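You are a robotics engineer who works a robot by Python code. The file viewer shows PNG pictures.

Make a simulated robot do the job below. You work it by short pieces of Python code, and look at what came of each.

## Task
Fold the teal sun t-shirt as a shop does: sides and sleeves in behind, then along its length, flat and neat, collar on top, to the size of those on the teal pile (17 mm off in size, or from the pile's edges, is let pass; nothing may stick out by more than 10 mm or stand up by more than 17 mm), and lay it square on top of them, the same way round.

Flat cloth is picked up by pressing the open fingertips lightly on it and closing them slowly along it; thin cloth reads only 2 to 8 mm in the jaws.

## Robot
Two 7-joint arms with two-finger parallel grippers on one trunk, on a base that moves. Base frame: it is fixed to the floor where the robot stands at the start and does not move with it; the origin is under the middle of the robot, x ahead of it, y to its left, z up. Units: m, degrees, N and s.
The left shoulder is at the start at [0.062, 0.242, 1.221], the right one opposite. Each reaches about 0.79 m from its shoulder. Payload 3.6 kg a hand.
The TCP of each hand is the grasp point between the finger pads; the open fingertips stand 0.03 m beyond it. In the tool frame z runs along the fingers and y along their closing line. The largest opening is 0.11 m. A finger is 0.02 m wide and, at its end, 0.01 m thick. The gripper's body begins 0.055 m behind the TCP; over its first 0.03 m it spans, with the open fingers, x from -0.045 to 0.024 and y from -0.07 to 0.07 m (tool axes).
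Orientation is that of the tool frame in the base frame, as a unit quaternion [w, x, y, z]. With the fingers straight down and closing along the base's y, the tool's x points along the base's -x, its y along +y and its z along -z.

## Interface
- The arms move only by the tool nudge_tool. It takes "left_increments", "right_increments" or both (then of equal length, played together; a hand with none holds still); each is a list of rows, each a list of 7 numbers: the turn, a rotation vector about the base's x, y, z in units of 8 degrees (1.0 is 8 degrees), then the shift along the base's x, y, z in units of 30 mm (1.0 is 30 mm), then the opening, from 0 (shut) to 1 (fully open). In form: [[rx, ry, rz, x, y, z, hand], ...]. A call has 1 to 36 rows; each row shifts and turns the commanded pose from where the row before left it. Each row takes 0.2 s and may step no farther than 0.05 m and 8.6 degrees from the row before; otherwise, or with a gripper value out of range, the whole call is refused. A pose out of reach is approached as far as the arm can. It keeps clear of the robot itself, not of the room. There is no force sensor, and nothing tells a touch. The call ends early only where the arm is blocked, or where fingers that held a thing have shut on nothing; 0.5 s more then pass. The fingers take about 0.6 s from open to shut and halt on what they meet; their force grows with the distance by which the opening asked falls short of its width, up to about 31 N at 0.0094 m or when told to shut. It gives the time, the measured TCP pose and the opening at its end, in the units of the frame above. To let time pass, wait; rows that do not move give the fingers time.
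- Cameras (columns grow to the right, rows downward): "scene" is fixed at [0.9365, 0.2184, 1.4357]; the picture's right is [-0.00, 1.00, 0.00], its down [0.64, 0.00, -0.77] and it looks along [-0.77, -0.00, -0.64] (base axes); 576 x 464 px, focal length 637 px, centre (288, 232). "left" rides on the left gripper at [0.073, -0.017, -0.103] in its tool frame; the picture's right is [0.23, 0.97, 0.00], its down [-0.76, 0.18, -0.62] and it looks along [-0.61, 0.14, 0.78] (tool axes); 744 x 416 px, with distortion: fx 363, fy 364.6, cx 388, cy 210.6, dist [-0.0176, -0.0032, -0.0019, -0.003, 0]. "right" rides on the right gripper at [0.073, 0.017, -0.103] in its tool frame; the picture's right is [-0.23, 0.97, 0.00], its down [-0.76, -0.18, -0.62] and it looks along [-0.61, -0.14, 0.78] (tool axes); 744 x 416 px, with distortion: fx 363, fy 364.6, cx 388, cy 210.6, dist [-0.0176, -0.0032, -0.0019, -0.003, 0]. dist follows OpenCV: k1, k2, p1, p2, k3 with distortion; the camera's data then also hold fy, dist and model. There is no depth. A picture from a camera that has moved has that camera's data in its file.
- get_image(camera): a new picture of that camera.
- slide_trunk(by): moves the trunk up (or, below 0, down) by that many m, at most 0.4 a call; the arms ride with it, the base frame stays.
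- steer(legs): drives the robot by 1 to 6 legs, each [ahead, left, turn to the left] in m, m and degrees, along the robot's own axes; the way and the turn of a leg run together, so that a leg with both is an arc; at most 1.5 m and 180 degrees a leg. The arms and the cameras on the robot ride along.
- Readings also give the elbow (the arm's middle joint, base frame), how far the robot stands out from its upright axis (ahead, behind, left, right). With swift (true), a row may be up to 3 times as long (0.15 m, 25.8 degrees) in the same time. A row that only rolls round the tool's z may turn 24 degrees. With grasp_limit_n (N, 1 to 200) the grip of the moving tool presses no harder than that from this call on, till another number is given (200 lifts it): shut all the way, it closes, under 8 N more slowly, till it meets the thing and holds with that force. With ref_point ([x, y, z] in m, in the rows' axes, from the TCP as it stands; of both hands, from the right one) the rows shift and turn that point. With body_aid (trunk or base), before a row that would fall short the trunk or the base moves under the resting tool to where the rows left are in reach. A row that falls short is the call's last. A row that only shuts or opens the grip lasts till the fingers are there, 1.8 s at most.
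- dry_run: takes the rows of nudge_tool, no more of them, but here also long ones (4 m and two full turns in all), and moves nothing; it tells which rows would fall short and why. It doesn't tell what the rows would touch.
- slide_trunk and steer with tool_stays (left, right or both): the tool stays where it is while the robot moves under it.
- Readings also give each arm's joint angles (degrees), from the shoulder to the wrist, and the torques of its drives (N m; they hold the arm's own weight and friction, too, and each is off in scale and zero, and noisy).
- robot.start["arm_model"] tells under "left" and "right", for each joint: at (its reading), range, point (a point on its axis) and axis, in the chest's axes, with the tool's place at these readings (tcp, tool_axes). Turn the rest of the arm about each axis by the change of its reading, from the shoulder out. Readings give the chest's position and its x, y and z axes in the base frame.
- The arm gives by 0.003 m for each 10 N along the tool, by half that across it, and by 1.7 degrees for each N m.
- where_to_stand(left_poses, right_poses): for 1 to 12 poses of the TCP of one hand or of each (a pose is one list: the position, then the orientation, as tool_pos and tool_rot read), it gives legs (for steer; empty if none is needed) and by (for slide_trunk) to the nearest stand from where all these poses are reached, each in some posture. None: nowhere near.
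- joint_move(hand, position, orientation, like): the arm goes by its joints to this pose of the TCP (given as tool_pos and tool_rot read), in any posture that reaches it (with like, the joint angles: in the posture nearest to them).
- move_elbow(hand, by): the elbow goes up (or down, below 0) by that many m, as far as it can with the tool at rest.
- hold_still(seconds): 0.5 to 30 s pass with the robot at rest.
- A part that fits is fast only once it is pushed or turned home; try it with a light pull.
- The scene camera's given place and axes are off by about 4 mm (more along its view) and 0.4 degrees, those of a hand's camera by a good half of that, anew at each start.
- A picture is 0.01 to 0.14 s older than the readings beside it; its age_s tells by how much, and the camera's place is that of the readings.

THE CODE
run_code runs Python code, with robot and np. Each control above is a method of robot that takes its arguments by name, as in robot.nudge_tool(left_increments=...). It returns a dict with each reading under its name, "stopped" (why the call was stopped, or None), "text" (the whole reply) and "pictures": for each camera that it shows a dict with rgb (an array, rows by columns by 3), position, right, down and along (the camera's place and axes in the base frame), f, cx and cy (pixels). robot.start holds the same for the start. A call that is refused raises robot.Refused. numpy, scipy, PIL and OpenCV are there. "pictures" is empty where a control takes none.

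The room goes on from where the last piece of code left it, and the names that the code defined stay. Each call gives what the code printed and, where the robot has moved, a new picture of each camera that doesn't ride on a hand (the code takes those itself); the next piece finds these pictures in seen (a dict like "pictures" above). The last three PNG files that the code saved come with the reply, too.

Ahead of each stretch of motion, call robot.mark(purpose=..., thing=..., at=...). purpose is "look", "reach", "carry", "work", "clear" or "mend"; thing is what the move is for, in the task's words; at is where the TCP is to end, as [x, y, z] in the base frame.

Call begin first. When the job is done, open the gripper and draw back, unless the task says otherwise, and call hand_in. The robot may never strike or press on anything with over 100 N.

Request:
begin()

```text
The code runs in /workdir/runs/start0.
clock: 0.0
left_tool_pos: [0.3416, 0.359, 1.1648]
left_tool_rot: [-0.003, 0.003, 1.0, -0.001]
left_gripper_width: 0.1099
left_joint angles: [156.2, 76.7, -127.7, 124.4, 155.9, -125.2, 89.1]
left_joint torques: [9.05, -6.8, 5.25, -1.65, 0.07, -0.04, -0.11]
left_elbow: [0.125, 0.54, 1.2931]
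right_tool_pos: [0.287, 0.0271, 1.1112]
right_tool_rot: [-0.001, 0.001, 1.0, -0.004]
right_gripper_width: 0.1099
right_joint angles: [113.3, 7.1, -87.6, 117.8, -106.1, 104.8, -102.4]
right_joint torques: [15.1, 1.26, 6.21, -1.51, 0.11, -0.04, 0.02]
right_elbow: [0.362, -0.2509, 1.3121]
trunk travel left (down, up): [-0.337, 0.427]
robot x, y, heading: [0.0014, -0.0033, -0.2]
stands out: [0.43, 0.28, 0.61, 0.31]
chest position: [0.0424, 0.0003, 1.2232]
chest axes: [[0.9931, 0.0, -0.117], [0.0, 1.0, -0.0002], [0.117, 0.0002, 0.9931]]
at 0 s; pictures: scene
```

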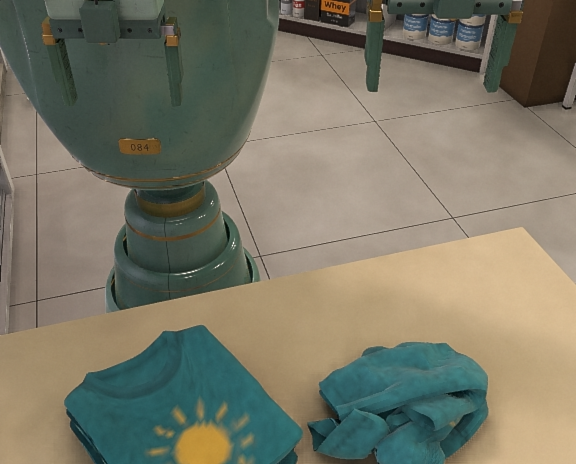

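```python
from PIL import Image
import cv2, json
print(robot.start.keys())
print(robot.start['text'])
print(robot.start['arm_model'])
P={}
for c in ['scene','left','right']:
    r=robot.get_image(camera=c)
    p=r['pictures'][c]; P[c]=p
    print(c,{k:v for k,v in p.items() if k!='rgb'})
    Image.fromarray(p['rgb']).resize((p['rgb'].shape[1]*2,p['rgb'].shape[0]*2),Image.LANCZOS).save(f'{c}.png')
print(r.keys())
```

```text
dict_keys(['stopped', 'text', 'clock', 'left_tool_pos', 'left_tool_rot', 'left_gripper_width', 'left_joint angles', 'left_joint torques', 'left_elbow', 'right_tool_pos', 'right_tool_rot', 'right_gripper_width', 'right_joint angles', 'right_joint torques', 'right_elbow', 'trunk travel left (down, up)', 'robot x, y, heading', 'stands out', 'chest position', 'chest axes', 'pictures', 'arm_model'])
clock: 0.0
left_tool_pos: [0.3416, 0.359, 1.1648]
left_tool_rot: [-0.003, 0.003, 1.0, -0.001]
left_gripper_width: 0.1099
left_joint angles: [156.2, 76.7, -127.7, 124.4, 155.9, -125.2, 89.1]
left_joint torques: [9.05, -6.8, 5.25, -1.65, 0.07, -0.04, -0.11]
left_elbow: [0.125, 0.54, 1.2931]
right_tool_pos: [0.287, 0.0271, 1.1112]
right_tool_rot: [-0.001, 0.001, 1.0, -0.004]
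right_gripper_width: 0.1099
right_joint angles: [113.3, 7.1, -87.6, 117.8, -106.1, 104.8, -102.4]
right_joint torques: [15.1, 1.26, 6.21, -1.51, 0.11, -0.04, 0.02]
right_elbow: [0.362, -0.2509, 1.3121]
trunk travel left (down, up): [-0.337, 0.427]
robot x, y, heading: [0.0014, -0.0033, -0.2]
stands out: [0.43, 0.28, 0.61, 0.31]
chest position: [0.0424, 0.0003, 1.2232]
chest axes: [[0.9931, 0.0, -0.117], [0.0, 1.0, -0.0002], [0.117, 0.0002, 0.9931]]
{'left': {'at': [156.16, 76.72, -127.73, 124.38, 155.86, -125.18, 89.07], 'range': [[-66.0, 170.0], [-23.0, 147.0], [-147.0, 147.0], [2.0, 144.0], [-164.0, 164.0], [-164.0, 164.0], [-172.0, 172.0]], 'point': [[0.0195, 0.1734, 0.0003], [0.0195, 0.2415, 0.0003], [0.0281, 0.3326, 0.02], [0.0738, 0.5398, 0.0792], [0.1518, 0.4958, 0.1156], [0.2822, 0.3588, 0.1662], [0.2883, 0.3587, 0.1116]], 'axis': [[0.0, -1.0, -0.0002], [-0.9148, -0.0001, 0.4039], [-0.0928, -0.9732, -0.2104], [0.483, 0.1408, -0.8642], [-0.6662, 0.6995, -0.2584], [-0.9161, -0.0094, 0.4008], [-0.1112, 0.0013, 0.9938]], 'slides': [False, False, False, False, False, False, False], 'tcp': [0.3034, 0.3585, -0.0226], 'tool_axes': [[-0.9938, 0.0047, -0.1112], [0.0048, 1.0, -0.0008], [0.1112, -0.0013, -0.9938]]}, 'right': {'at': [113.34, 7.06, -87.58, 117.78, -106.09, 104.77, -102.39], 'range': [[-66.0, 170.0], [-23.0, 147.0], [-147.0, 147.0], [2.0, 144.0], [-164.0, 164.0], [-164.0, 164.0], [-172.0, 172.0]], 'point': [[0.0195, -0.1739, 0.0002], [0.0195, -0.242, 0.0002], [0.1047, -0.2535, 0.037], [0.3065, -0.2514, 0.1255], [0.3, -0.155, 0.1271], [0.2335, 0.028, 0.1063], [0.2399, 0.0277, 0.0517]], 'axis': [[0.0, -1.0, -0.0002], [0.3965, 0.0002, -0.918], [0.9111, -0.1229, 0.3935], [-0.4009, -0.0421, 0.9151], [-0.3398, 0.9345, -0.1059], [-0.7815, 0.1835, -0.5963], [0.1161, -0.0072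, -0.9932]], 'slides': [False, False, False, False, False, False, False], 'tcp': [0.2555, 0.0267, -0.0824], 'tool_axes': [[-0.9932, 0.0016, -0.1161], [0.0024, 1.0, -0.007], [0.1161, -0.0072, -0.9932]]}}
scene {'position': array([0.9365, 0.2184, 1.4357]), 'right': array([-0.0037,  1.    ,  0.    ]), 'down': array([ 0.6419,  0.0024, -0.7668]), 'along': array([-0.7668, -0.0029, -0.6419]), 'f': 637.4, 'cx': 288.0, 'cy': 232.0, 'age_s': 0.067}
left {'position': array([0.269 , 0.3415, 1.2682]), 'right': array([-2.232e-01,  9.748e-01,  1.000e-04]), 'down': array([0.7664, 0.1755, 0.6179]), 'along': array([ 0.6023,  0.138 , -0.7862]), 'f': 363.0, 'cx': 388.0, 'cy': 210.6, 'fy': 364.6, 'dist': array([-0.0176, -0.0032, -0.0019, -0.003 ,  0.    ]), 'model': 'radial', 'age_s': 0.047}
right {'position': array([0.2136, 0.0461, 1.213 ]), 'right': array([ 0.2283,  0.9736, -0.0075]), 'down': array([ 0.7624, -0.1739,  0.6233]), 'along': array([ 0.6055, -0.148 , -0.782 ]), 'f': 363.0, 'cx': 388.0, 'cy': 210.6, 'fy': 364.6, 'dist': array([-0.0176, -0.0032, -0.0019, -0.003 ,  0.    ]), 'model': 'radial', 'age_s': 0.029}
dict_keys(['stopped', 'text', 'taken', 'pictures'])
at 0 s; pictures: scene.png, left.png, right.png
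```

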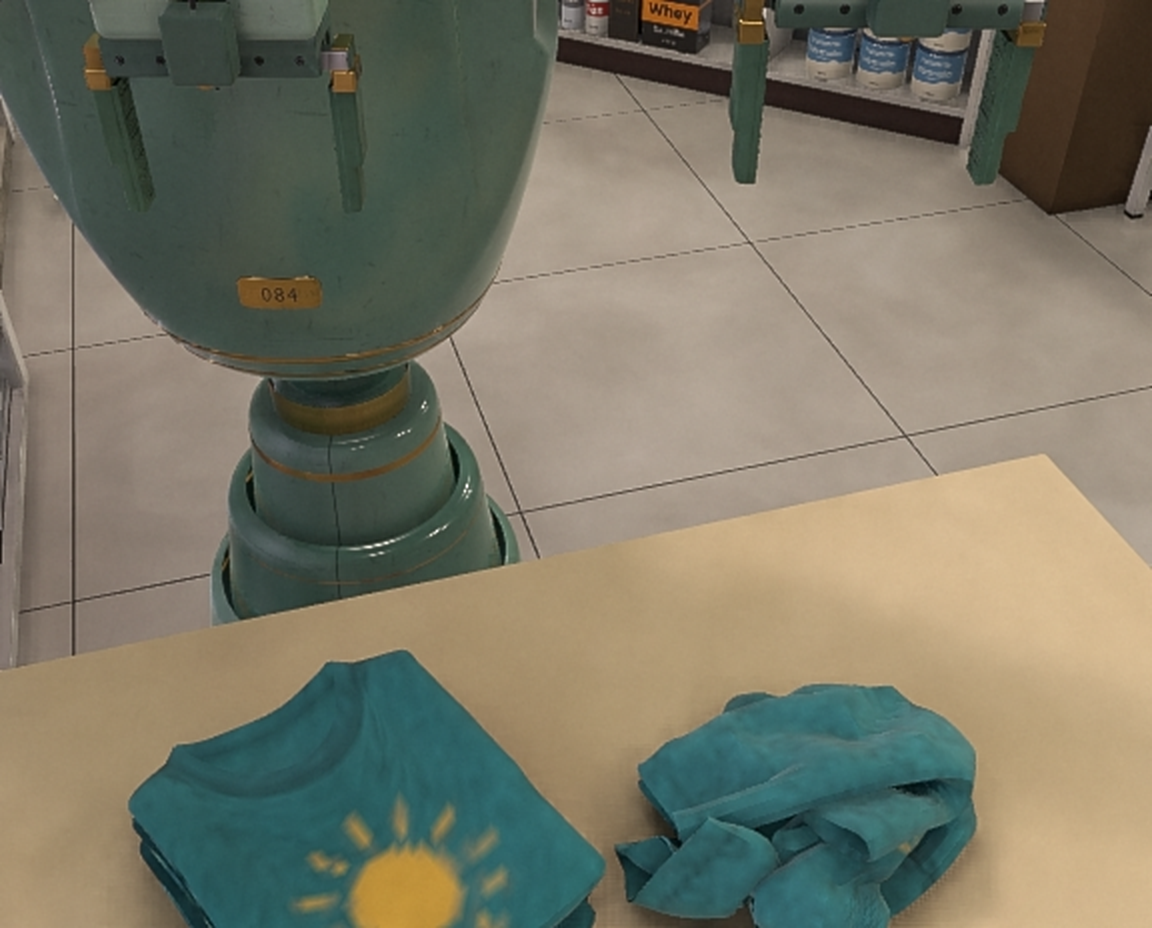

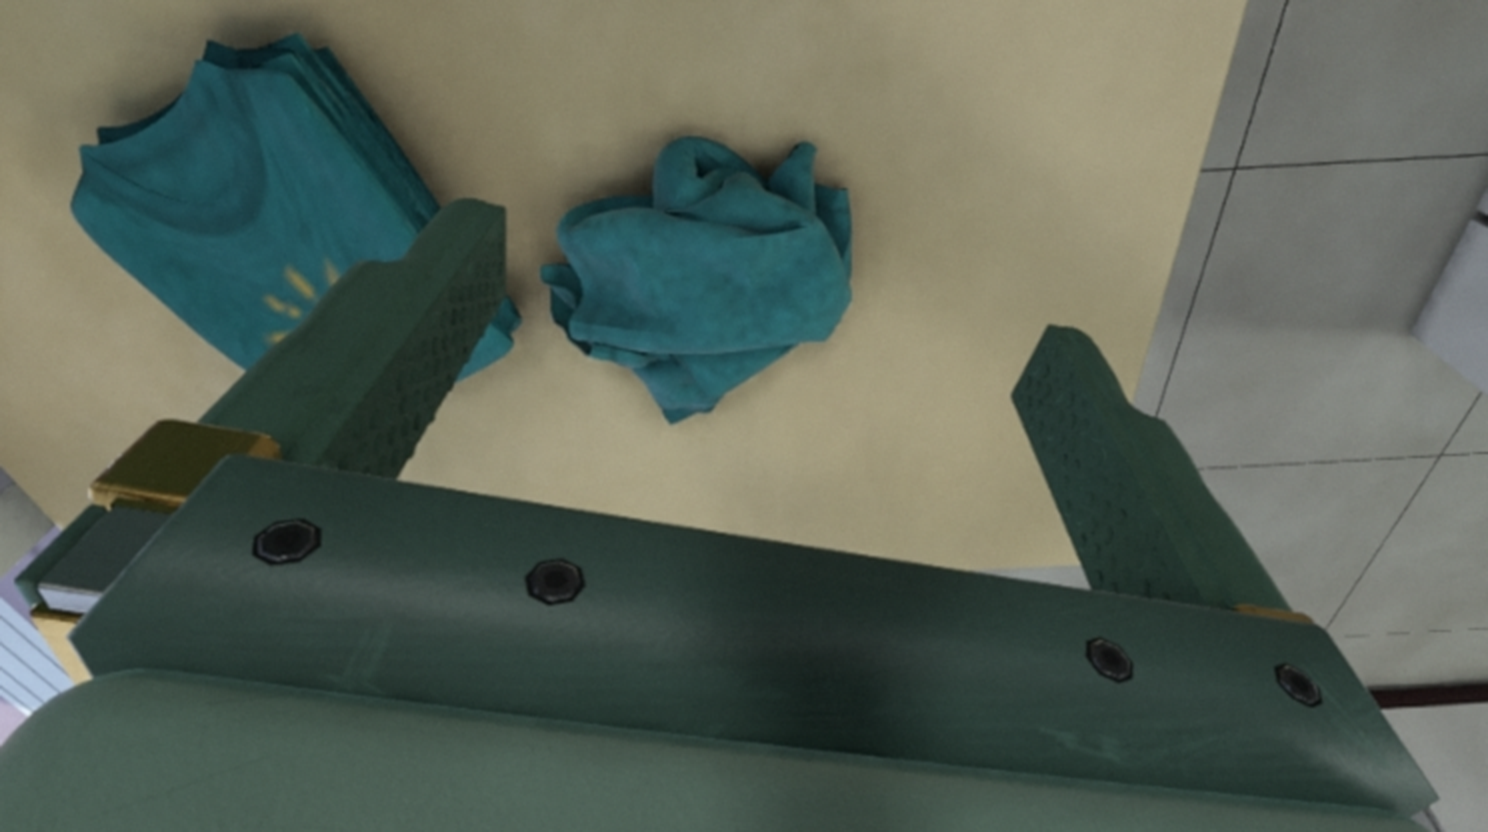

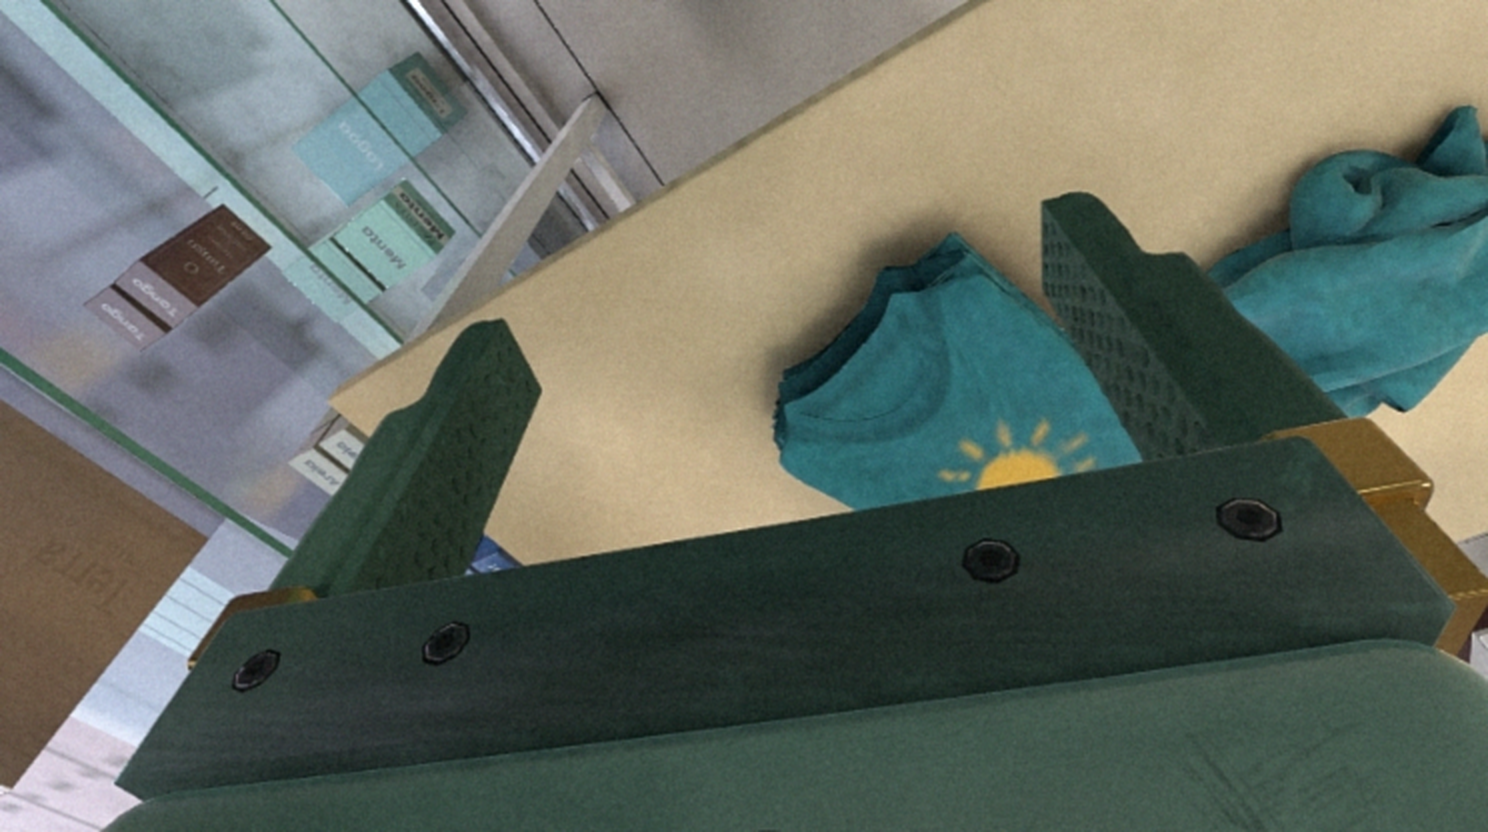

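```python
def rays(p,uv):
    uv=np.atleast_2d(np.array(uv,float))
    if 'dist' in p:
        K=np.array([[p['f'],0,p['cx']],[0,p['fy'],p['cy']],[0,0,1]])
        n=cv2.undistortPoints(uv.reshape(-1,1,2),K,np.array(p['dist'])).reshape(-1,2)
    else:
        n=(uv-[p['cx'],p['cy']])/p['f']
    d=n[:,:1]*p['right']+n[:,1:]*p['down']+p['along']
    return d/np.linalg.norm(d,axis=1,keepdims=True)
def onz(p,uv,z):
    d=rays(p,uv); t=(z-p['position'][2])/d[:,2]
    return p['position']+d*t[:,None]
def proj(p,X):
    X=np.atleast_2d(X)-p['position']
    c=np.stack([X@p['right'],X@p['down'],X@p['along']],1)
    x=c[:,0]/c[:,2];y=c[:,1]/c[:,2]
    if 'dist' in p:
        k1,k2,p1,p2,k3=p['dist'];r2=x*x+y*y
        rad=1+k1*r2+k2*r2**2+k3*r2**3
        xd=x*rad+2*p1*x*y+p2*(r2+2*x*x);yd=y*rad+p1*(r2+2*y*y)+2*p2*x*y
        return np.stack([xd*p['f']+p['cx'],yd*p['fy']+p['cy']],1),c[:,2],r2
    return np.stack([x*p['f']+p['cx'],y*p['f']+p['cy']],1),c[:,2],x*x+y*y
def tri(obs):
    A=np.zeros((3,3));b=np.zeros(3)
    for p,uv in obs:
        d=rays(p,uv)[0];M=np.eye(3)-np.outer(d,d);A+=M;b+=M@p['position']
    X=np.linalg.solve(A,b)
    return X,[np.round(proj(p,X)[0][0]-uv,1) for p,uv in obs]
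def ortho(p,z,xr=(0.2,1.2),yr=(-0.5,0.9),res=0.0015,grid=True):
    # top view: up = +x, left = +y
    xs=np.arange(xr[1],xr[0],-res);ys=np.arange(yr[1],yr[0],-res)
    Y,X=np.meshgrid(ys,xs)
    uv,dep,r2=proj(p,np.stack([X.ravel(),Y.ravel(),np.full(X.size,z)],1))
    uv[(dep<=0.01)|(r2>2.2)]=-10
    im=cv2.remap(p['rgb'],uv[:,0].reshape(X.shape).astype(np.float32),uv[:,1].reshape(X.shape).astype(np.float32),cv2.INTER_CUBIC)
    im=np.ascontiguousarray(im)
    if grid: im=addgrid(im,xr,yr,res)
    return im
def addgrid(im,xr,yr,res,step=0.1):
    ov=im.copy()
    for x in np.arange(np.ceil(xr[0]/step)*step,xr[1],step):
        r=int(round((xr[1]-x)/res));cv2.line(ov,(0,r),(im.shape[1],r),(255,255,255),1)
    for y in np.arange(np.ceil(yr[0]/step)*step,yr[1],step):
        c=int(round((yr[1]-y)/res));cv2.line(ov,(c,0),(c,im.shape[0]),(255,255,255),1)
    im=cv2.addWeighted(ov,0.35,im,0.65,0)
    for x in np.arange(np.ceil(xr[0]/step)*step,xr[1],step):
        r=int(round((xr[1]-x)/res));cv2.putText(im,f'{x:.2f}',(2,r-2),0,0.4,(255,0,0),1)
    for y in np.arange(np.ceil(yr[0]/step)*step,yr[1],step):
        c=int(round((yr[1]-y)/res));cv2.putText(im,f'{y:.2f}',(c+2,12),0,0.4,(255,0,0),1)
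    return im
P0=P
for z in [0.70,0.74,0.78,0.82,0.86]:
    print(z,'scene',onz(P['scene'],[(0,335),(522,227.5),(576,285)],z)[:,:2].round(3).tolist())
    print('  left',onz(P['left'],[(623,0),(568,200),(520,284)],z)[:,:2].round(3).tolist(),' right',onz(P['right'],[(165,200),(490,2)],z)[:,:2].round(3).tolist())
print(tri([(P['scene'],(166,331)),(P['left'],(100,30)),(P['right'],(445,147))]))
print(tri([(P['scene'],(88,373)),(P['left'],(40,73)),(P['right'],(392,203))]))
```

```text
0.7 scene [[0.301, -0.218], [0.043, 0.639], [0.191, 0.687]]
  left [[0.272, 0.678], [0.6, 0.78], [0.85, 0.798]]  right [[0.5, -0.433], [0.318, 0.149]]
0.74 scene [[0.336, -0.194], [0.092, 0.616], [0.231, 0.661]]
  left [[0.271, 0.654], [0.577, 0.749], [0.809, 0.766]]  right [[0.477, -0.395], [0.309, 0.141]]
0.78 scene [[0.37, -0.171], [0.14, 0.594], [0.272, 0.636]]
  left [[0.271, 0.63], [0.554, 0.718], [0.768, 0.734]]  right [[0.455, -0.358], [0.301, 0.133]]
0.82 scene [[0.405, -0.147], [0.189, 0.571], [0.313, 0.61]]
  left [[0.271, 0.607], [0.53, 0.688], [0.728, 0.702]]  right [[0.433, -0.321], [0.293, 0.125]]
0.86 scene [[0.439, -0.123], [0.238, 0.548], [0.353, 0.585]]
  left [[0.271, 0.583], [0.507, 0.657], [0.687, 0.669]]  right [[0.41, -0.283], [0.285, 0.117]]
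(array([0.42135112, 0.06379922, 0.84814308]), [array([-4. , -0.4]), array([2., 0.]), array([ 2.7, -0.7])])
(array([ 0.48434279, -0.01375228,  0.84954722]), [array([-3. , -1.2]), array([2.8, 0.2]), array([ 1. , -0.2])])
at 0 s; pictures: none, as the robot has not moved
```

```python
ZT=0.797
for c in P:
    Image.fromarray(ortho(P[c],ZT,(0.0,1.15),(-0.5,0.95),0.0014)).save(f'o_{c}.png')
```

```text
at 0 s; pictures: o_scene.png, o_left.png, o_right.png
```

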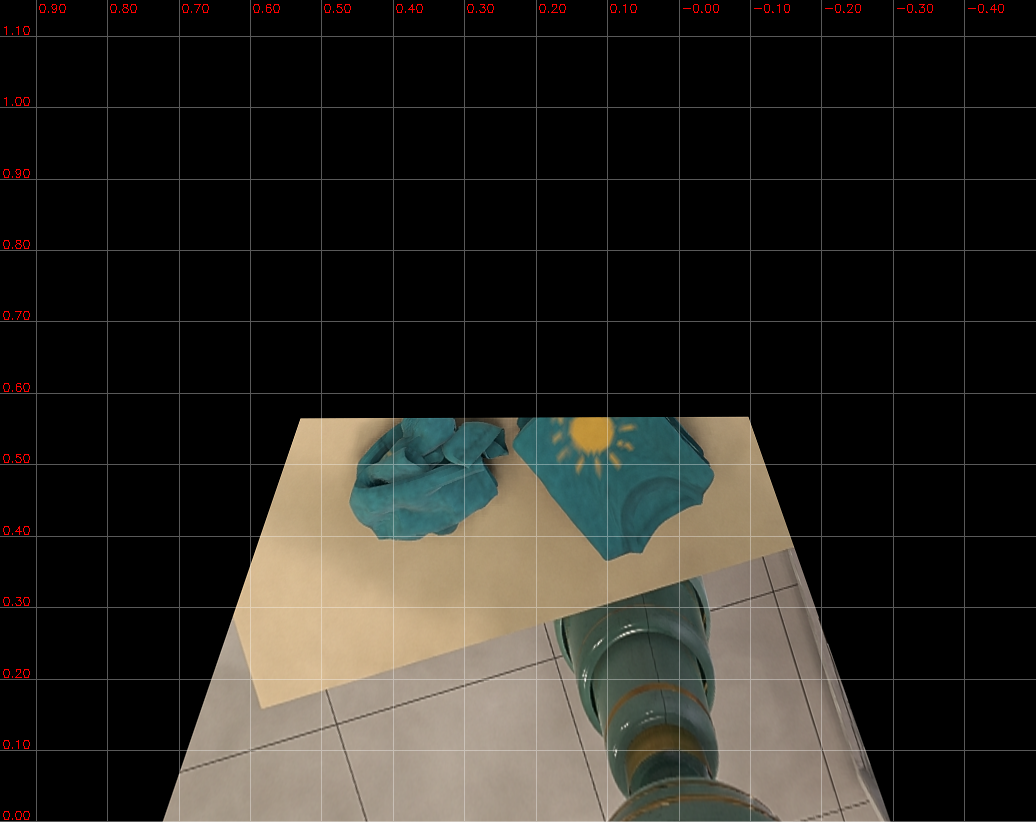

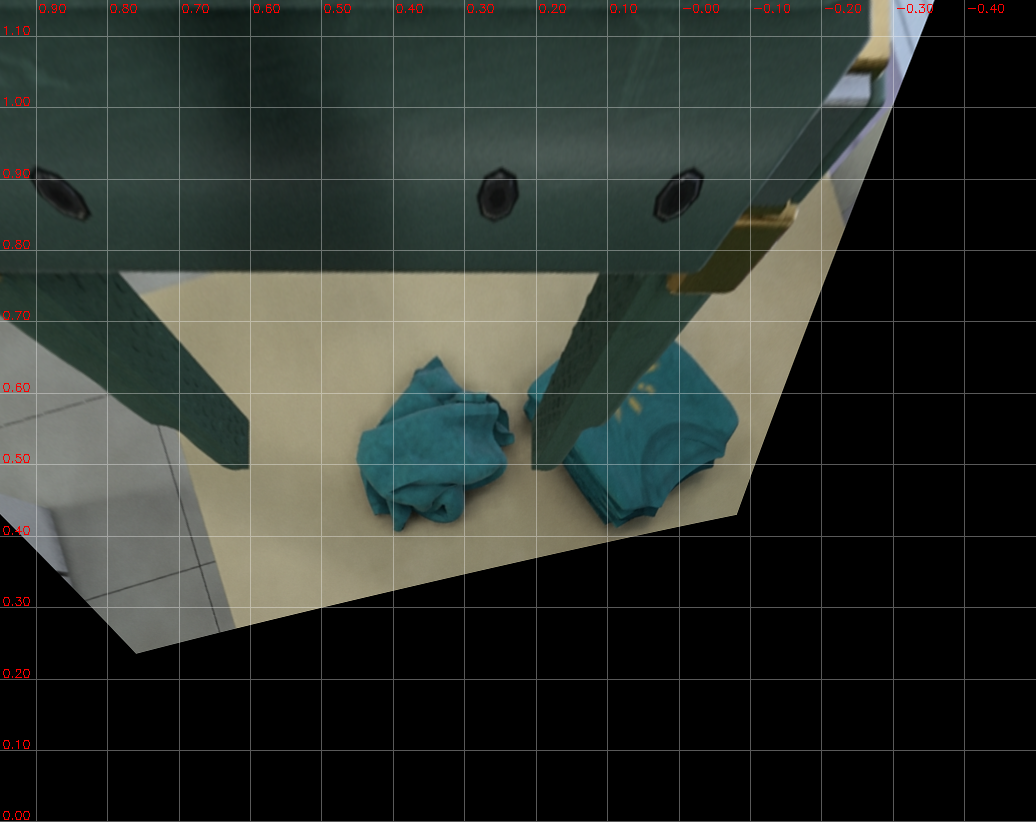

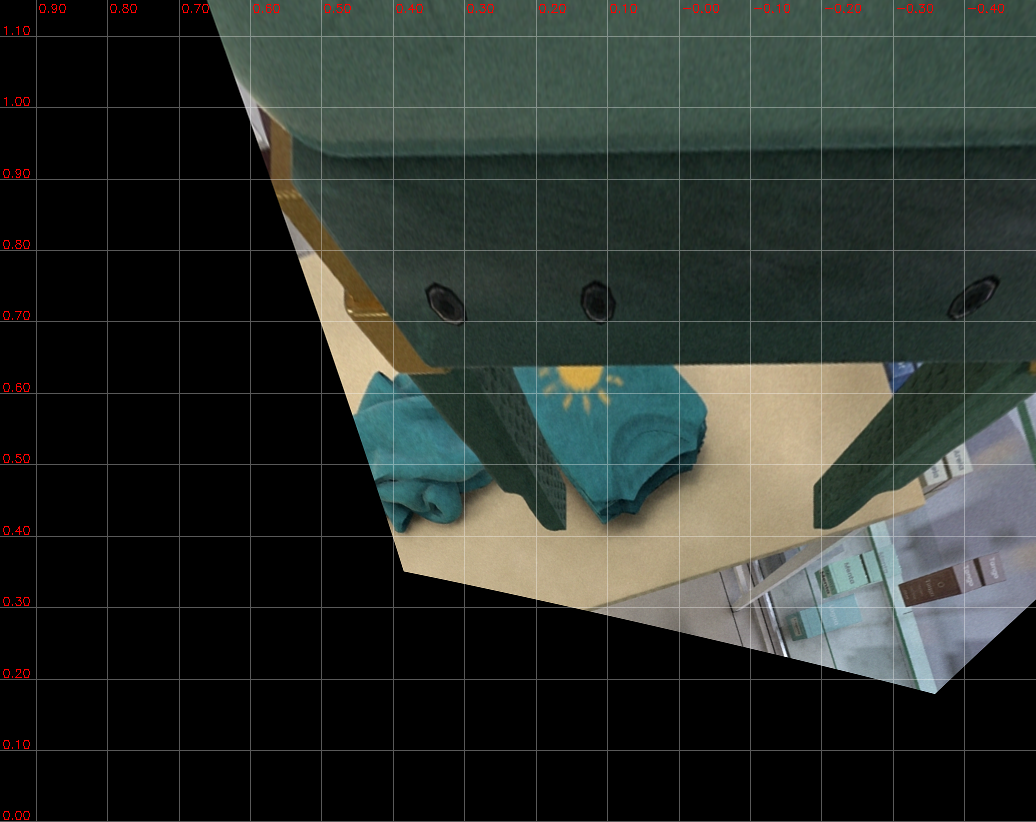

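```python
import time
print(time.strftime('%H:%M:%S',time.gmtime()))
def grab(c,n=4):
    ims=[]
    for i in range(n):
        p=robot.get_image(camera=c)['pictures'][c]; ims.append(p['rgb'].astype(np.float32))
    p=dict(p);p['rgb']=np.clip(np.mean(ims,0)+0.5,0,255).astype(np.uint8);return p
def enh(im,g=0.75,gain=1.25):
    return np.clip(255*gain*(im/255.)**g-30,0,255).astype(np.uint8)
def crop(p,box,s,name,e=True,ticks=20):
    x0,y0,x1,y1=box
    im=p['rgb'][y0:y1,x0:x1]
    im=cv2.resize(im,None,fx=s,fy=s,interpolation=cv2.INTER_CUBIC)
    if e: im=enh(im)
    im=np.ascontiguousarray(im)
    for u in range(-(-x0//ticks)*ticks,x1,ticks):
        c=int((u-x0+0.5)*s);cv2.line(im,(c,0),(c,8),(255,0,0),1);cv2.putText(im,str(u),(c+2,18),0,0.4,(255,0,0),1)
    for v in range(-(-y0//ticks)*ticks,y1,ticks):
        r=int((v-y0+0.5)*s);cv2.line(im,(0,r),(8,r),(255,0,0),1);cv2.putText(im,str(v),(10,r+4),0,0.4,(255,0,0),1)
    Image.fromarray(im).save(name)
P0={c:grab(c,6) for c in ['scene','left','right']}
crop(P0['scene'],(295,325,505,464),6,'a.png')
crop(P0['left'],(255,55,440,220),6,'b.png')
crop(P0['right'],(590,40,744,220),6,'c.png')
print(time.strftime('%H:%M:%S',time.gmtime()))
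```

```text
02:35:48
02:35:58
at 0 s; pictures: a.png, b.png, c.png
```

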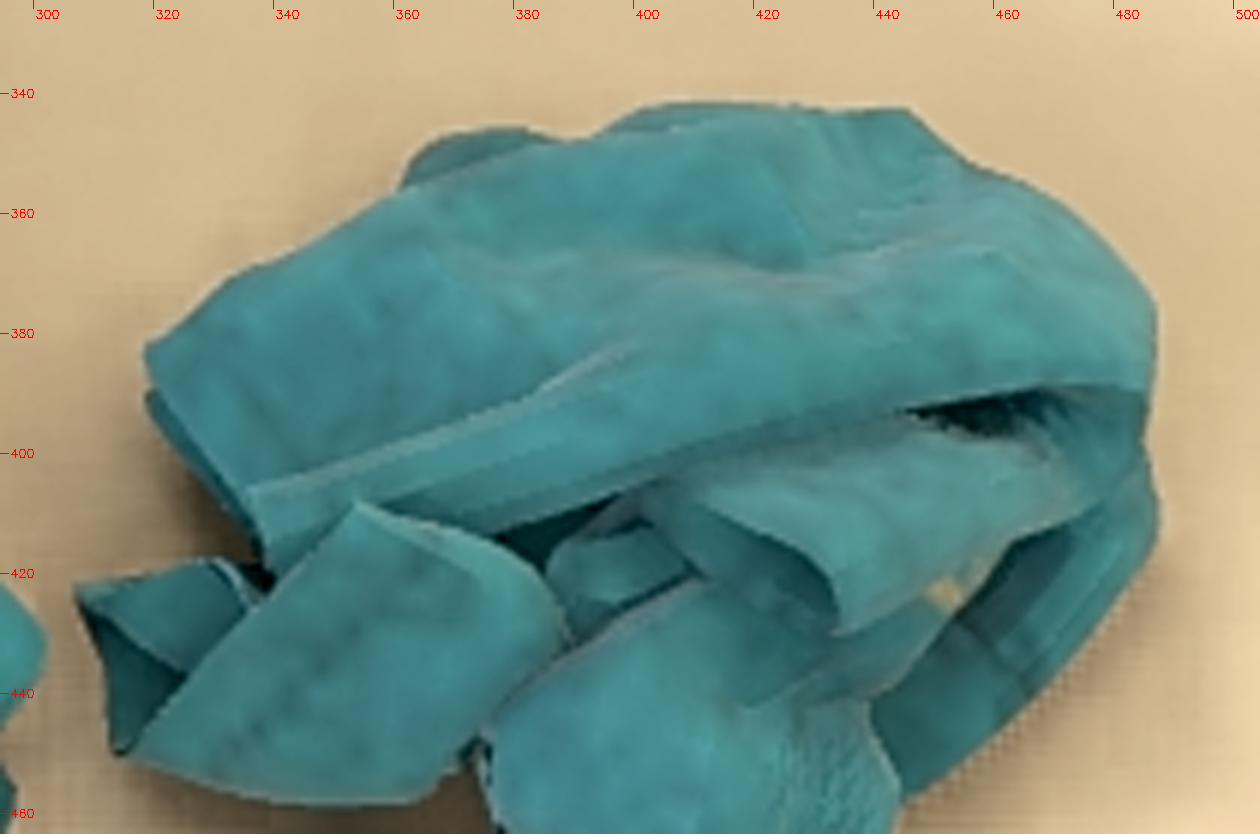

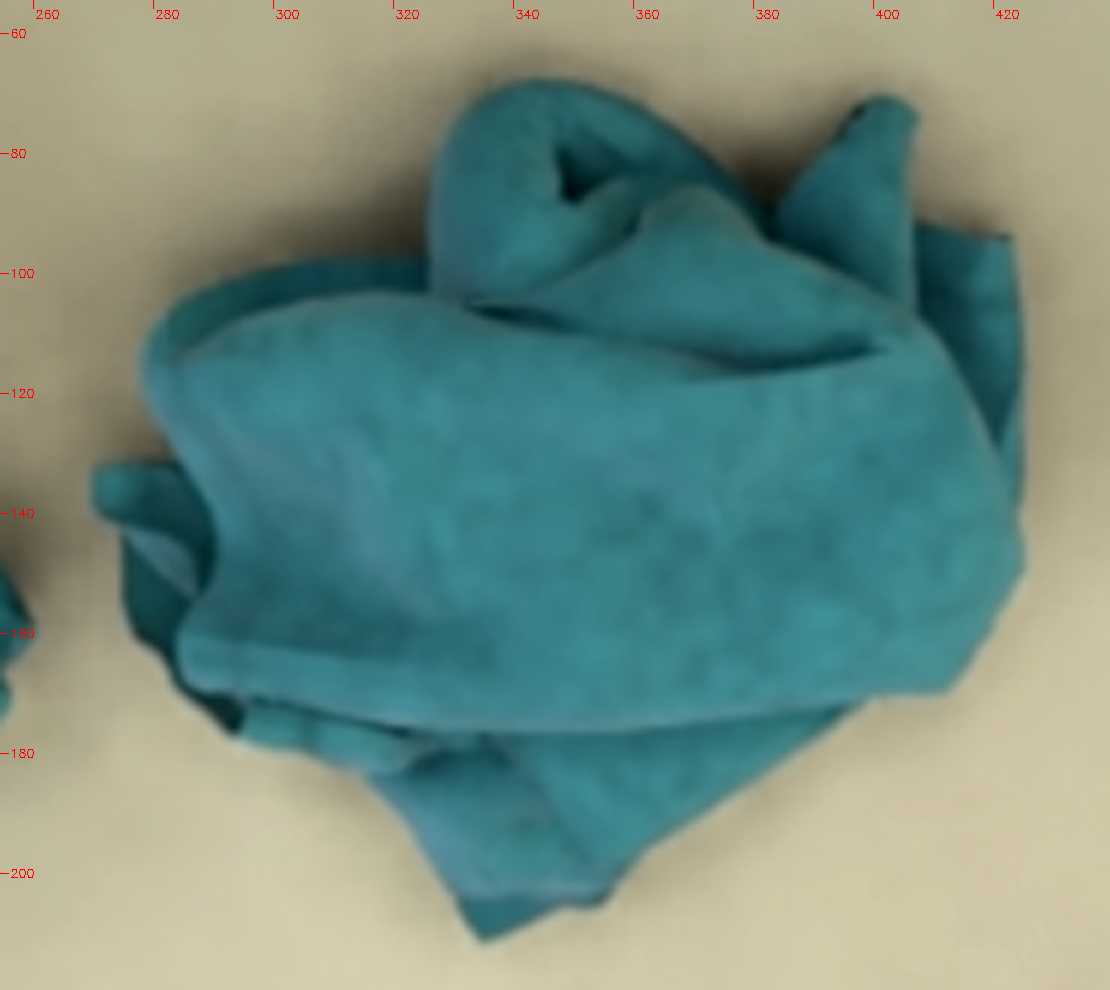

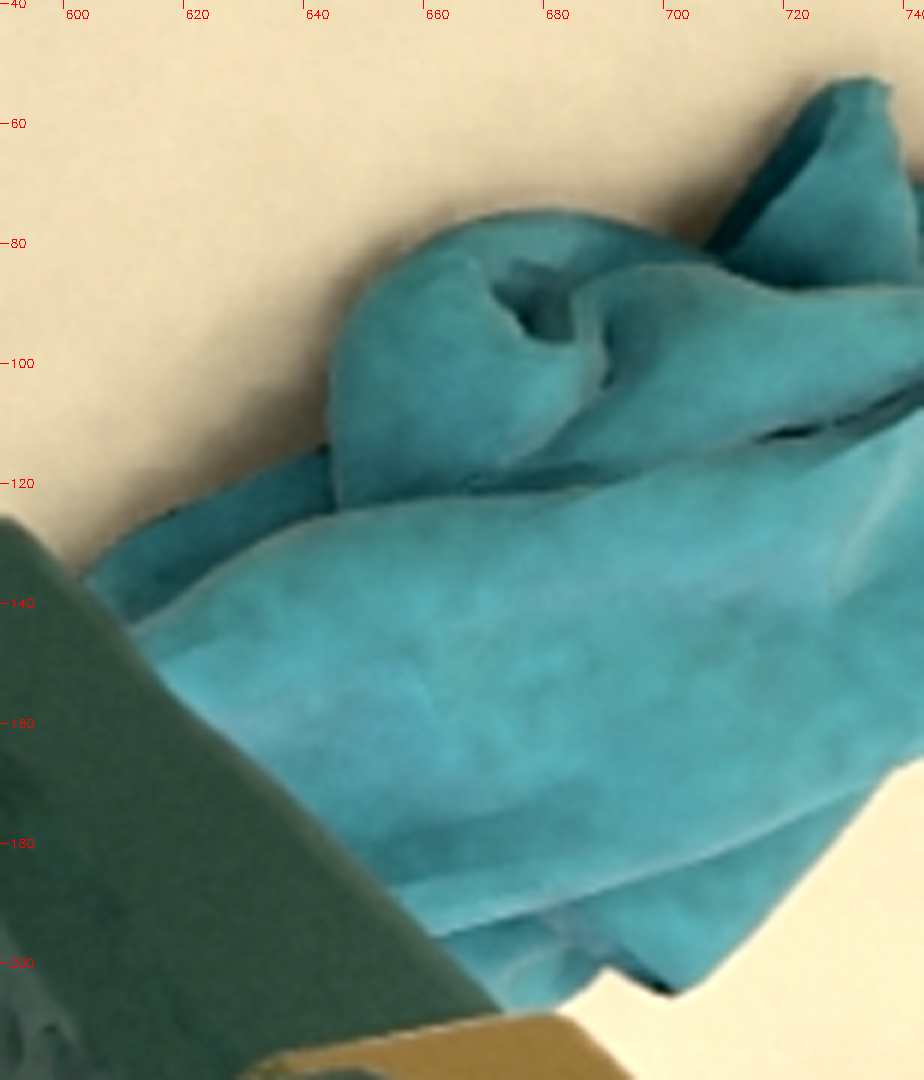

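```python
from scipy.spatial.transform import Rotation as Rot, Slerp
S=dict(robot.start)
def q2R(q): return Rot.from_quat([q[1],q[2],q[3],q[0]])
def R2q(R):
    q=R.as_quat();return [float(q[3]),float(q[0]),float(q[1]),float(q[2])]
def pos(h): return np.array(S[h+'_tool_pos'],float)
def rot(h): return q2R(S[h+'_tool_rot'])
def wid(h): return S[h+'_gripper_width']
def longrow(p0,R0,p1,R1,g=1.0):
    return list(np.degrees((R1*R0.inv()).as_rotvec())/8)+list((np.array(p1)-p0)/0.03)+[g]
RD=Rot.from_matrix(np.array([[-1,0,0],[0,1,0],[0,0,-1.]]))
for x,y in [(0.6,0.24),(0.66,0.24),(0.72,0.24),(0.8,0.24),(0.6,0.0),(0.5,-0.1)]:
    r=robot.dry_run(left_increments=[longrow(pos('left'),rot('left'),[x,y,0.83],RD)])
    print(x,y,r['text'])
print(r.keys())
for x in [0.7,0.8,0.9]:
    print(robot.where_to_stand(left_poses=[[x,0.24,0.83]+R2q(RD),[0.35,0.24,0.83]+R2q(RD)])['text'])
```

```text
0.6 0.24 every row is in reach
0.66 0.24 left hand would fall short: row 1 (row 1: the arm is stretched; short by 0.032 m and 0.0 degrees; the last pose is in reach with the trunk moved by -0.15 m; with body_aid the robot looks for a place from which the rows are in reach)
0.72 0.24 left hand would fall short: row 1 (row 1: the arm is stretched; short by 0.099 m and 0.0 degrees; the last pose is in reach with the trunk moved by -0.25 m; with body_aid the robot looks for a place from which the rows are in reach)
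0.8 0.24 left hand would fall short: row 1 (row 1: the arm is stretched; short by 0.182 m and 0.0 degrees; no clear posture reaches the last pose from here; it does with the base 0.1 m ahead and 0.0 to the left and the trunk moved by -0.3; with body_aid the robot looks for a place from which the rows are in reach)
0.6 0.0 left hand would fall short: row 1 (row 1: the arm is stretched; short by 0.024 m and 0.0 degrees; the last pose is in reach with the trunk moved by -0.15 m; with body_aid the robot looks for a place from which the rows are in reach)
0.5 -0.1 left hand would fall short: row 1 (row 1: the arm would meet the other arm; short by 0.012 m and 0.0 degrees; the last pose is in reach with the trunk moved by -0.1 m; with body_aid the robot looks for a place from which the rows are in reach)
dict_keys(['stopped', 'text', 'left hand would fall short', 'pictures'])
legs: [[0.15, -0.075, 0.0], [0.0, 0.0, -30.0]]
by: 0.0
legs: [[0.225, -0.075, 0.0], [0.0, 0.0, -30.0]]
by: 0.0
legs: [[0.225, 0.0, 0.0], [0.0, 0.0, -60.0]]
by: -0.1
at 0 s; pictures: scene
```

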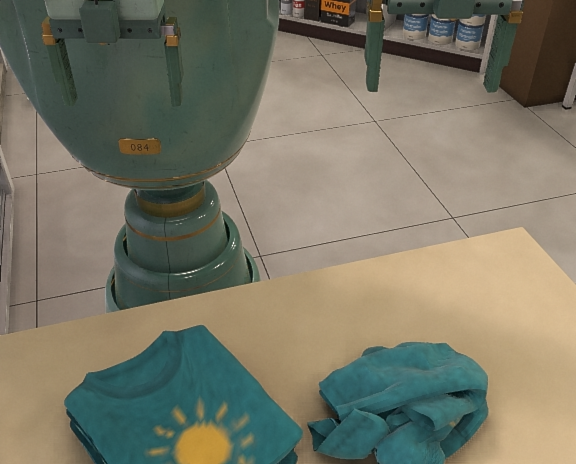

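```python
TH=np.radians(17.1)
EA=np.array([np.cos(TH),np.sin(TH),0]);EL=np.array([-np.sin(TH),np.cos(TH),0]);EZ=np.array([0,0,1.])
RT=Rot.from_rotvec([0,0,TH])
def W(a,l,z): return a*EA+l*EL+z*EZ
def T(p): 
    p=np.asarray(p,float);return np.stack([p@EA,p@EL,p@EZ],-1)
def upd(r):
    for k,v in r.items():
        if k not in('pictures',): S[k]=v
    return r
def status():
    for h in ['left','right']:
        M=(RT.inv()*rot(h)).as_matrix()
        print(h,'T',T(pos(h)).round(4),'w',wid(h),'z',M[:,2].round(2),'y',M[:,1].round(2),'q',S[h+'_joint angles'],'elb',T(S[h+'_elbow']).round(2))
    b=S['robot x, y, heading']
    print('base',T([b[0],b[1],0])[:2].round(3),round(b[2]-np.degrees(TH),1),'chest',T(S['chest position']).round(3),'trunk',S['trunk travel left (down, up)'],'stopped',S['stopped'],'t',S['clock'])
def leg_to(a,l,hd):
    b=S['robot x, y, heading'];tg=W(a,l,0)[:2]-np.array(b[:2]);dth=hd+np.degrees(TH)-b[2]
    th=np.radians(b[2]+dth/2);c,s=np.cos(th),np.sin(th)
    k=1 if abs(dth)<1e-3 else np.radians(dth/2)/np.sin(np.radians(dth/2))
    return [float(k*(c*tg[0]+s*tg[1])),float(k*(-s*tg[0]+c*tg[1])),float(dth)]
lg=leg_to(0.0,0.24,0);print(lg)
robot.mark(purpose='reach',thing='teal sun t-shirt',at=W(0.287,0.267,1.11).tolist())
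r=upd(robot.steer(legs=[lg]));print(r['text']);status()
def orthoT(p,z,ar=(0.25,1.0),lr=(-0.3,0.6),res=0.001,grid=True,step=0.05,mask=False):
    As=np.arange(ar[1],ar[0],-res);Ls=np.arange(lr[1],lr[0],-res)
    L,A=np.meshgrid(Ls,As)
    X=A.reshape(-1,1)*EA+L.reshape(-1,1)*EL+z*EZ
    uv,dep,r2=proj(p,X)
    uv[(dep<=0.01)|(r2>2.2)]=-10
    im=cv2.remap(p['rgb'],uv[:,0].reshape(A.shape).astype(np.float32),uv[:,1].reshape(A.shape).astype(np.float32),cv2.INTER_CUBIC)
    im=np.ascontiguousarray(enh(im))
    if grid: im=addgrid(im,ar,lr,res,step)
    return im
def save(im,n,s=1):
    if s!=1: im=cv2.resize(im,None,fx=s,fy=s,interpolation=cv2.INTER_CUBIC)
    Image.fromarray(im).save(n)
P1={c:grab(c,4) for c in ['scene','left','right']}
save(enh(P1['left']['rgb']),'a.png',2);save(enh(P1['right']['rgb']),'b.png',2)
```

```text
[-0.037136342315669375, 0.24165696225211442, 17.3]
clock: 2.7
left_tool_pos: [0.1434, 0.6789, 1.1648]
left_tool_rot: [-0.003, -0.151, 0.988, -0.001]
left_gripper_width: 0.1099
left_joint angles: [156.1, 76.7, -127.7, 124.3, 155.9, -125.2, 89.1]
left_joint torques: [8.85, -6.36, 5.23, -1.73, 0.03, -0.03, -0.13]
left_elbow: [-0.1171, 0.7851, 1.2932]
right_tool_pos: [0.1925, 0.346, 1.1112]
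right_tool_rot: [0.0, -0.153, 0.988, -0.004]
right_gripper_width: 0.1099
right_joint angles: [113.4, 7.1, -87.6, 117.8, -106.0, 104.8, -102.5]
right_joint torques: [14.89, 1.12, 6.21, -1.68, 0.13, 0.0, 0.01]
right_elbow: [0.3479, 0.1031, 1.3121]
trunk travel left (down, up): [-0.337, 0.427]
robot x, y, heading: [-0.0713, 0.2346, 17.6]
stands out: [0.43, 0.31, 0.61, 0.31]
chest position: [-0.0325, 0.2467, 1.2232]
chest axes: [[0.9463, 0.3013, -0.1169], [-0.3035, 0.9528, -0.0007], [0.1112, 0.0361, 0.9931]]
left T [0.3367 0.6067 1.1648] w 0.1099 z [-0.01 -0.   -1.  ] y [-0.  1. -0.] q [156.1, 76.7, -127.7, 124.3, 155.9, -125.2, 89.1] elb [0.12 0.78 1.29]
right T [0.2857 0.2741 1.1112] w 0.1099 z [-0.   -0.01 -1.  ] y [-0.01  1.   -0.01] q [113.4, 7.1, -87.6, 117.8, -106.0, 104.8, -102.5] elb [ 0.36 -0.    1.31]
base [0.001 0.245] 0.5 chest [0.041 0.245 1.223] trunk [-0.337, 0.427] stopped None t 2.7
at 3 s; pictures: scene, a.png, b.png
```

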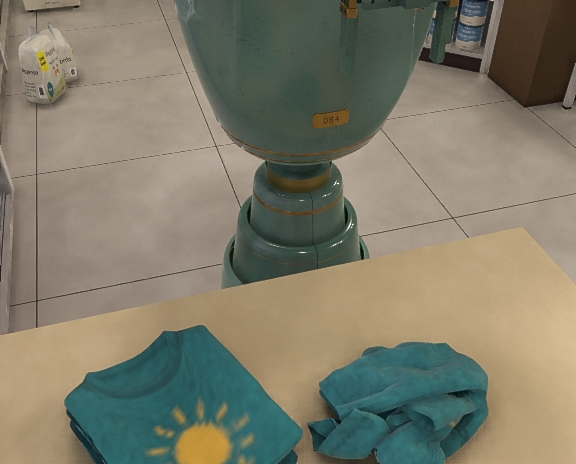

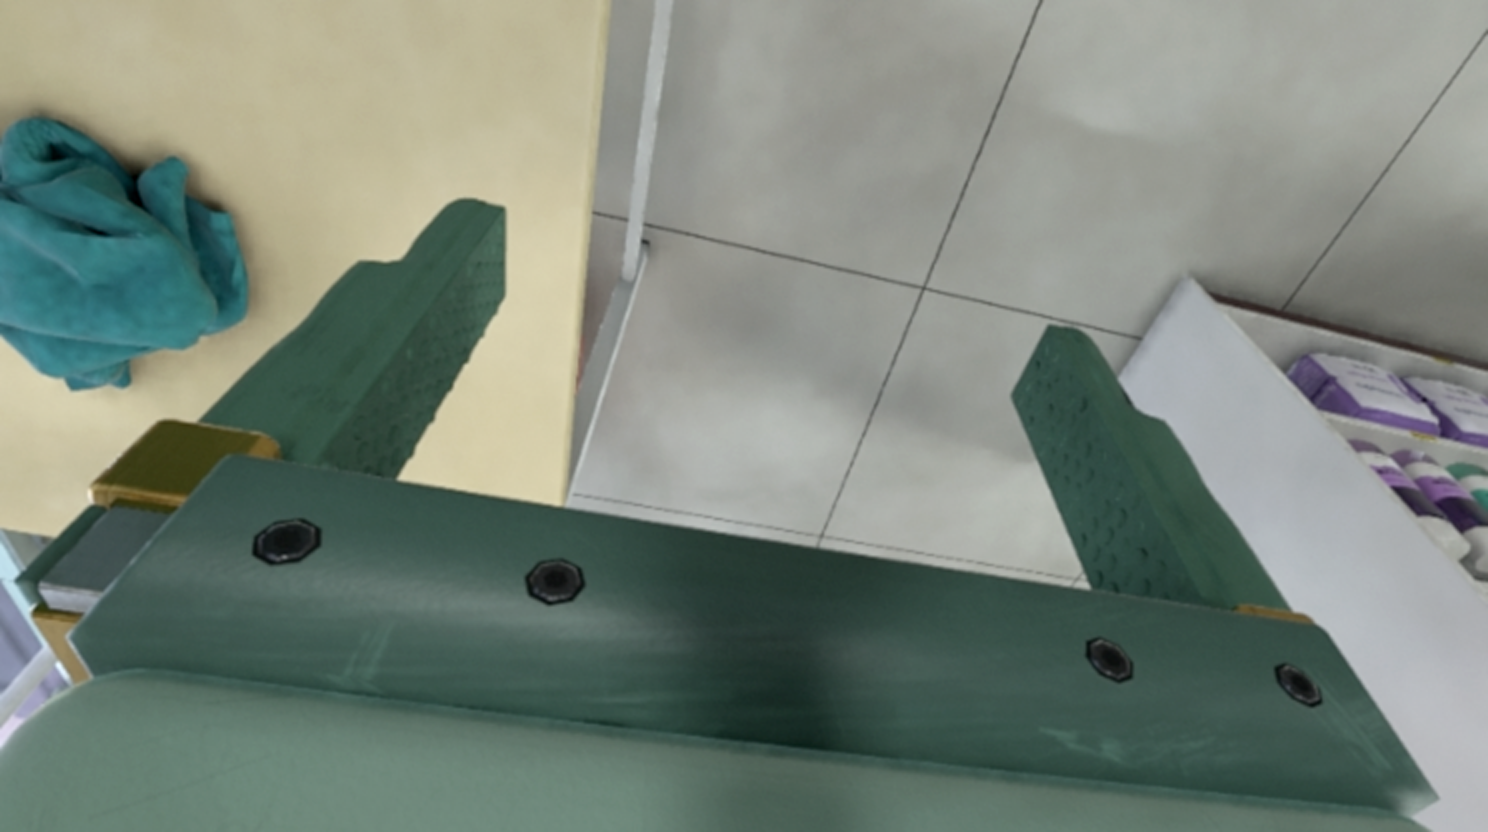

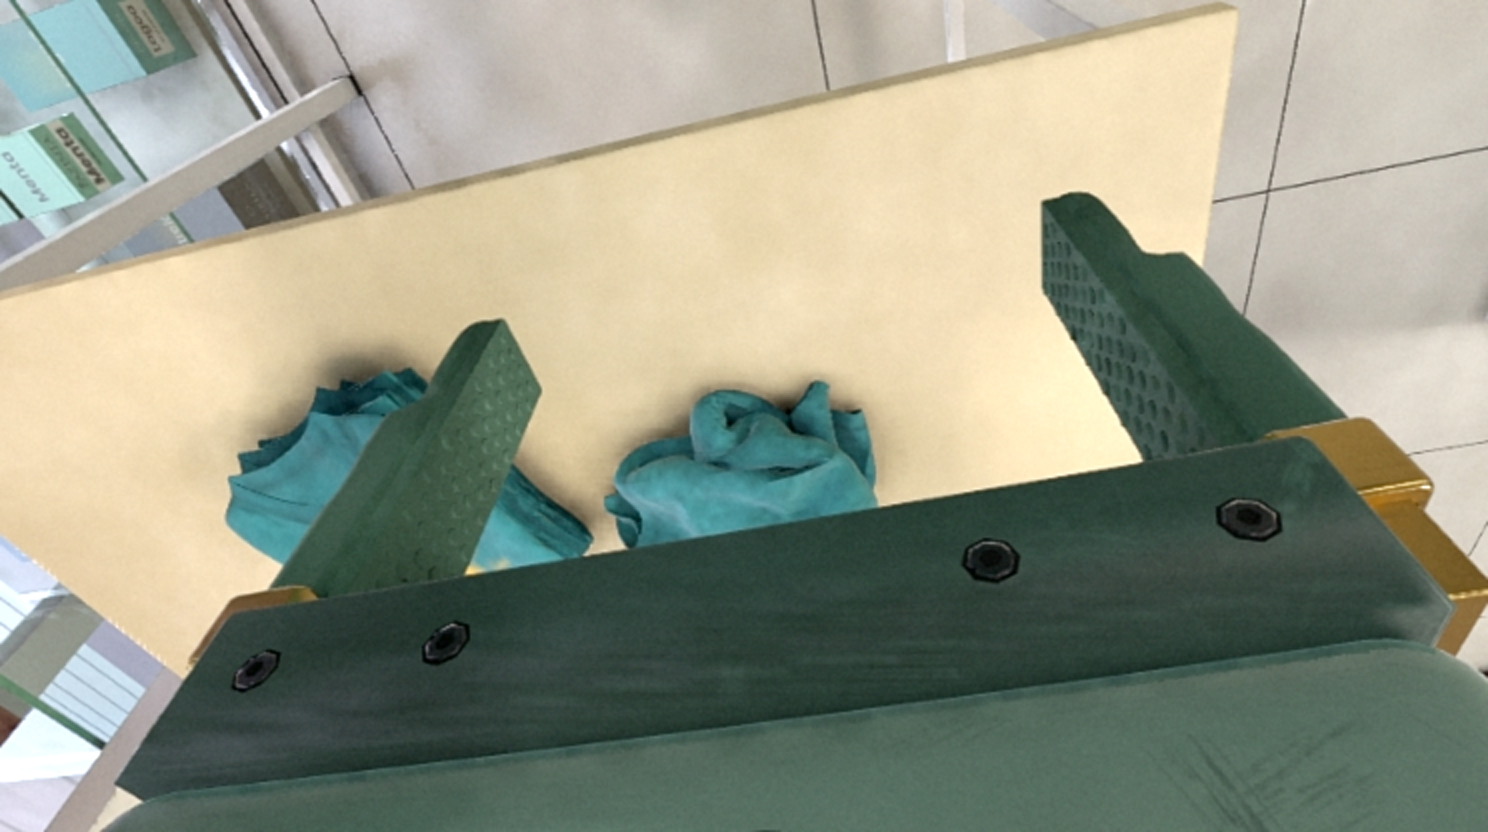

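```python
from scipy.interpolate import PchipInterpolator, CubicSpline
CMD={h:[pos(h),rot(h),1.0] for h in ['left','right']}
def ori(yaw=0,pitch=0,roll=0):
    # table frame; fingers down, closing along l; yaw about z; pitch>0 tips point to tool's front (-x tool); roll about the tool's front axis
    return RT*Rot.from_euler('z',yaw,degrees=True)*Rot.from_euler('y',-pitch,degrees=True)*Rot.from_euler('x',roll,degrees=True)*RD
def dense(h,wps,smooth=True):
    # wps: list of (T-position, Rot or None, grip or None)
    p=[CMD[h][0]];R=[CMD[h][1]];g=[CMD[h][2]]
    for w in wps:
        p.append(W(*w[0]));R.append(w[1] if len(w)>1 and w[1] is not None else R[-1]);g.append(w[2] if len(w)>2 and w[2] is not None else g[-1])
    p=np.array(p)
    c=[max(np.linalg.norm(p[i+1]-p[i]),np.degrees((R[i+1]*R[i].inv()).magnitude())/8.6*0.05,1e-4) for i in range(len(p)-1)]
    return p,R,np.array(g),np.array(c)
def ease(n,ramp=2):
    v=np.ones(n)
    r=min(ramp,(n-1)//2)
    for i in range(r): v[i]=v[-1-i]=(i+1)/(r+1)
    return np.cumsum(v)/v.sum()
def plan(moves,v=0.04,n=None,ramp=2,smooth=True):
    D={h:dense(h,w) for h,w in moves.items()}
    same=len(set(len(d[3]) for d in D.values()))==1
    if same:
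        c=np.max([d[3] for d in D.values()],0);D={h:(d[0],d[1],d[2],c) for h,d in D.items()}
    Lm=max(d[3].sum() for d in D.values())
    n0=n or max(1,int(np.ceil(Lm/v))+(ramp if Lm>2*v else 0))
    while True:
        out={};ok=True;traj={}
        for h,(p,R,g,c) in D.items():
            s=np.r_[0,np.cumsum(c)]/c.sum();s[-1]=1;t=np.clip(ease(n0,ramp),0,1)
            pp=PchipInterpolator(s,p)(t) if smooth and len(s)>2 else np.stack([np.interp(t,s,p[:,i]) for i in range(3)],1)
            RR=Slerp(s,Rot.concatenate(R))(t);gg=np.interp(t,s,g)
            rows=[];p0,R0=p[0],R[0]
            for i in range(n0):
                rw=longrow(p0,R0,pp[i],RR[i],float(np.clip(gg[i],0,1)));p0,R0=pp[i],RR[i]
                if np.linalg.norm(rw[3:6])*0.03>0.0495 or np.linalg.norm(rw[:3])*8>8.5: ok=False
                rows.append([float(x) for x in rw])
            out[h]=rows;traj[h]=(pp[-1],RR[n0-1],float(gg[-1]))
        if ok: return out,traj
        n0+=1
def dry(moves,**k):
    out,traj=plan(moves,**k);n=len(next(iter(out.values())))
    if n>36:
        out,traj=plan(moves,v=0.049,ramp=0)
        if len(next(iter(out.values())))>36:
            def merge(rows):
                o=[]
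                for i in range(0,len(rows),2):
                    ch=rows[i:i+2];R=Rot.identity()
                    for r in ch:R=Rot.from_rotvec(np.radians(np.array(r[:3])*8))*R
                    o.append(list(np.degrees(R.as_rotvec())/8)+list(np.sum([r[3:6] for r in ch],0))+[ch[-1][6]])
                return o
            out={h:merge(r) for h,r in out.items()}
    t=robot.dry_run(**{h+'_increments':r for h,r in out.items()})['text'];print('dry',n,'rows:',t);return t.startswith('every row')
def go(moves,v=0.04,n=None,ramp=2,check=True,quiet=False,**kw):
    if check and not dry(moves,v=v,n=n,ramp=ramp): raise RuntimeError('not in reach')
    out,traj=plan(moves,v=v,n=n,ramp=ramp);N=len(next(iter(out.values())))
    for i in range(0,N,36):
        r=upd(robot.nudge_tool(**{h+'_increments':rw[i:i+36] for h,rw in out.items()},**kw))
        if r['stopped']: break
    for h in out:
        CMD[h]=list(traj[h])
        e=np.linalg.norm(pos(h)-CMD[h][0]);ea=np.degrees((rot(h)*CMD[h][1].inv()).magnitude())
        if not quiet: print(h,'err mm',((T(pos(h))-T(CMD[h][0]))*1000).round(1),'deg',round(ea,1))
        if r['stopped'] or e>0.012: CMD[h]=[pos(h),rot(h),CMD[h][2]];print('RESYNC',h,r['text'][:400])
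    if not quiet: status()
    return r
def sync():
    for h in ['left','right']: CMD[h]=[pos(h),rot(h),CMD[h][2]]
print((RT.inv()*ori(0,20,0)).as_matrix().round(2))
robot.mark(purpose='reach',thing='teal sun t-shirt',at=W(0.52,0.16,1.03).tolist())
r=go({'right':[((0.52,0.16,1.03),ori(0),0.8)]})
print(r['pictures'].keys())
P2={c:grab(c,4) for c in ['scene','right']}
save(enh(P2['right']['rgb']),'b.png',2)
```

```text
[[-0.94  0.    0.34]
 [ 0.    1.   -0.  ]
 [-0.34  0.   -0.94]]
dry 9 rows: every row is in reach
right err mm [ 0.1 -0.6  0.3] deg 0.3
left T [0.3371 0.6058 1.1649] w 0.1099 z [-0.01 -0.   -1.  ] y [-0.  1. -0.] q [156.1, 76.7, -127.7, 124.3, 155.9, -125.2, 89.1] elb [0.12 0.78 1.29]
right T [0.5201 0.1594 1.0303] w 0.0879 z [-0. -0. -1.] y [-0.  1. -0.] q [106.9, 20.8, -105.1, 84.8, -108.2, 95.6, -146.7] elb [ 0.36 -0.08  1.27]
base [0.001 0.245] 0.5 chest [0.041 0.244 1.223] trunk [-0.337, 0.427] stopped None t 5.6
dict_keys([])
at 6 s; pictures: scene, b.png
```

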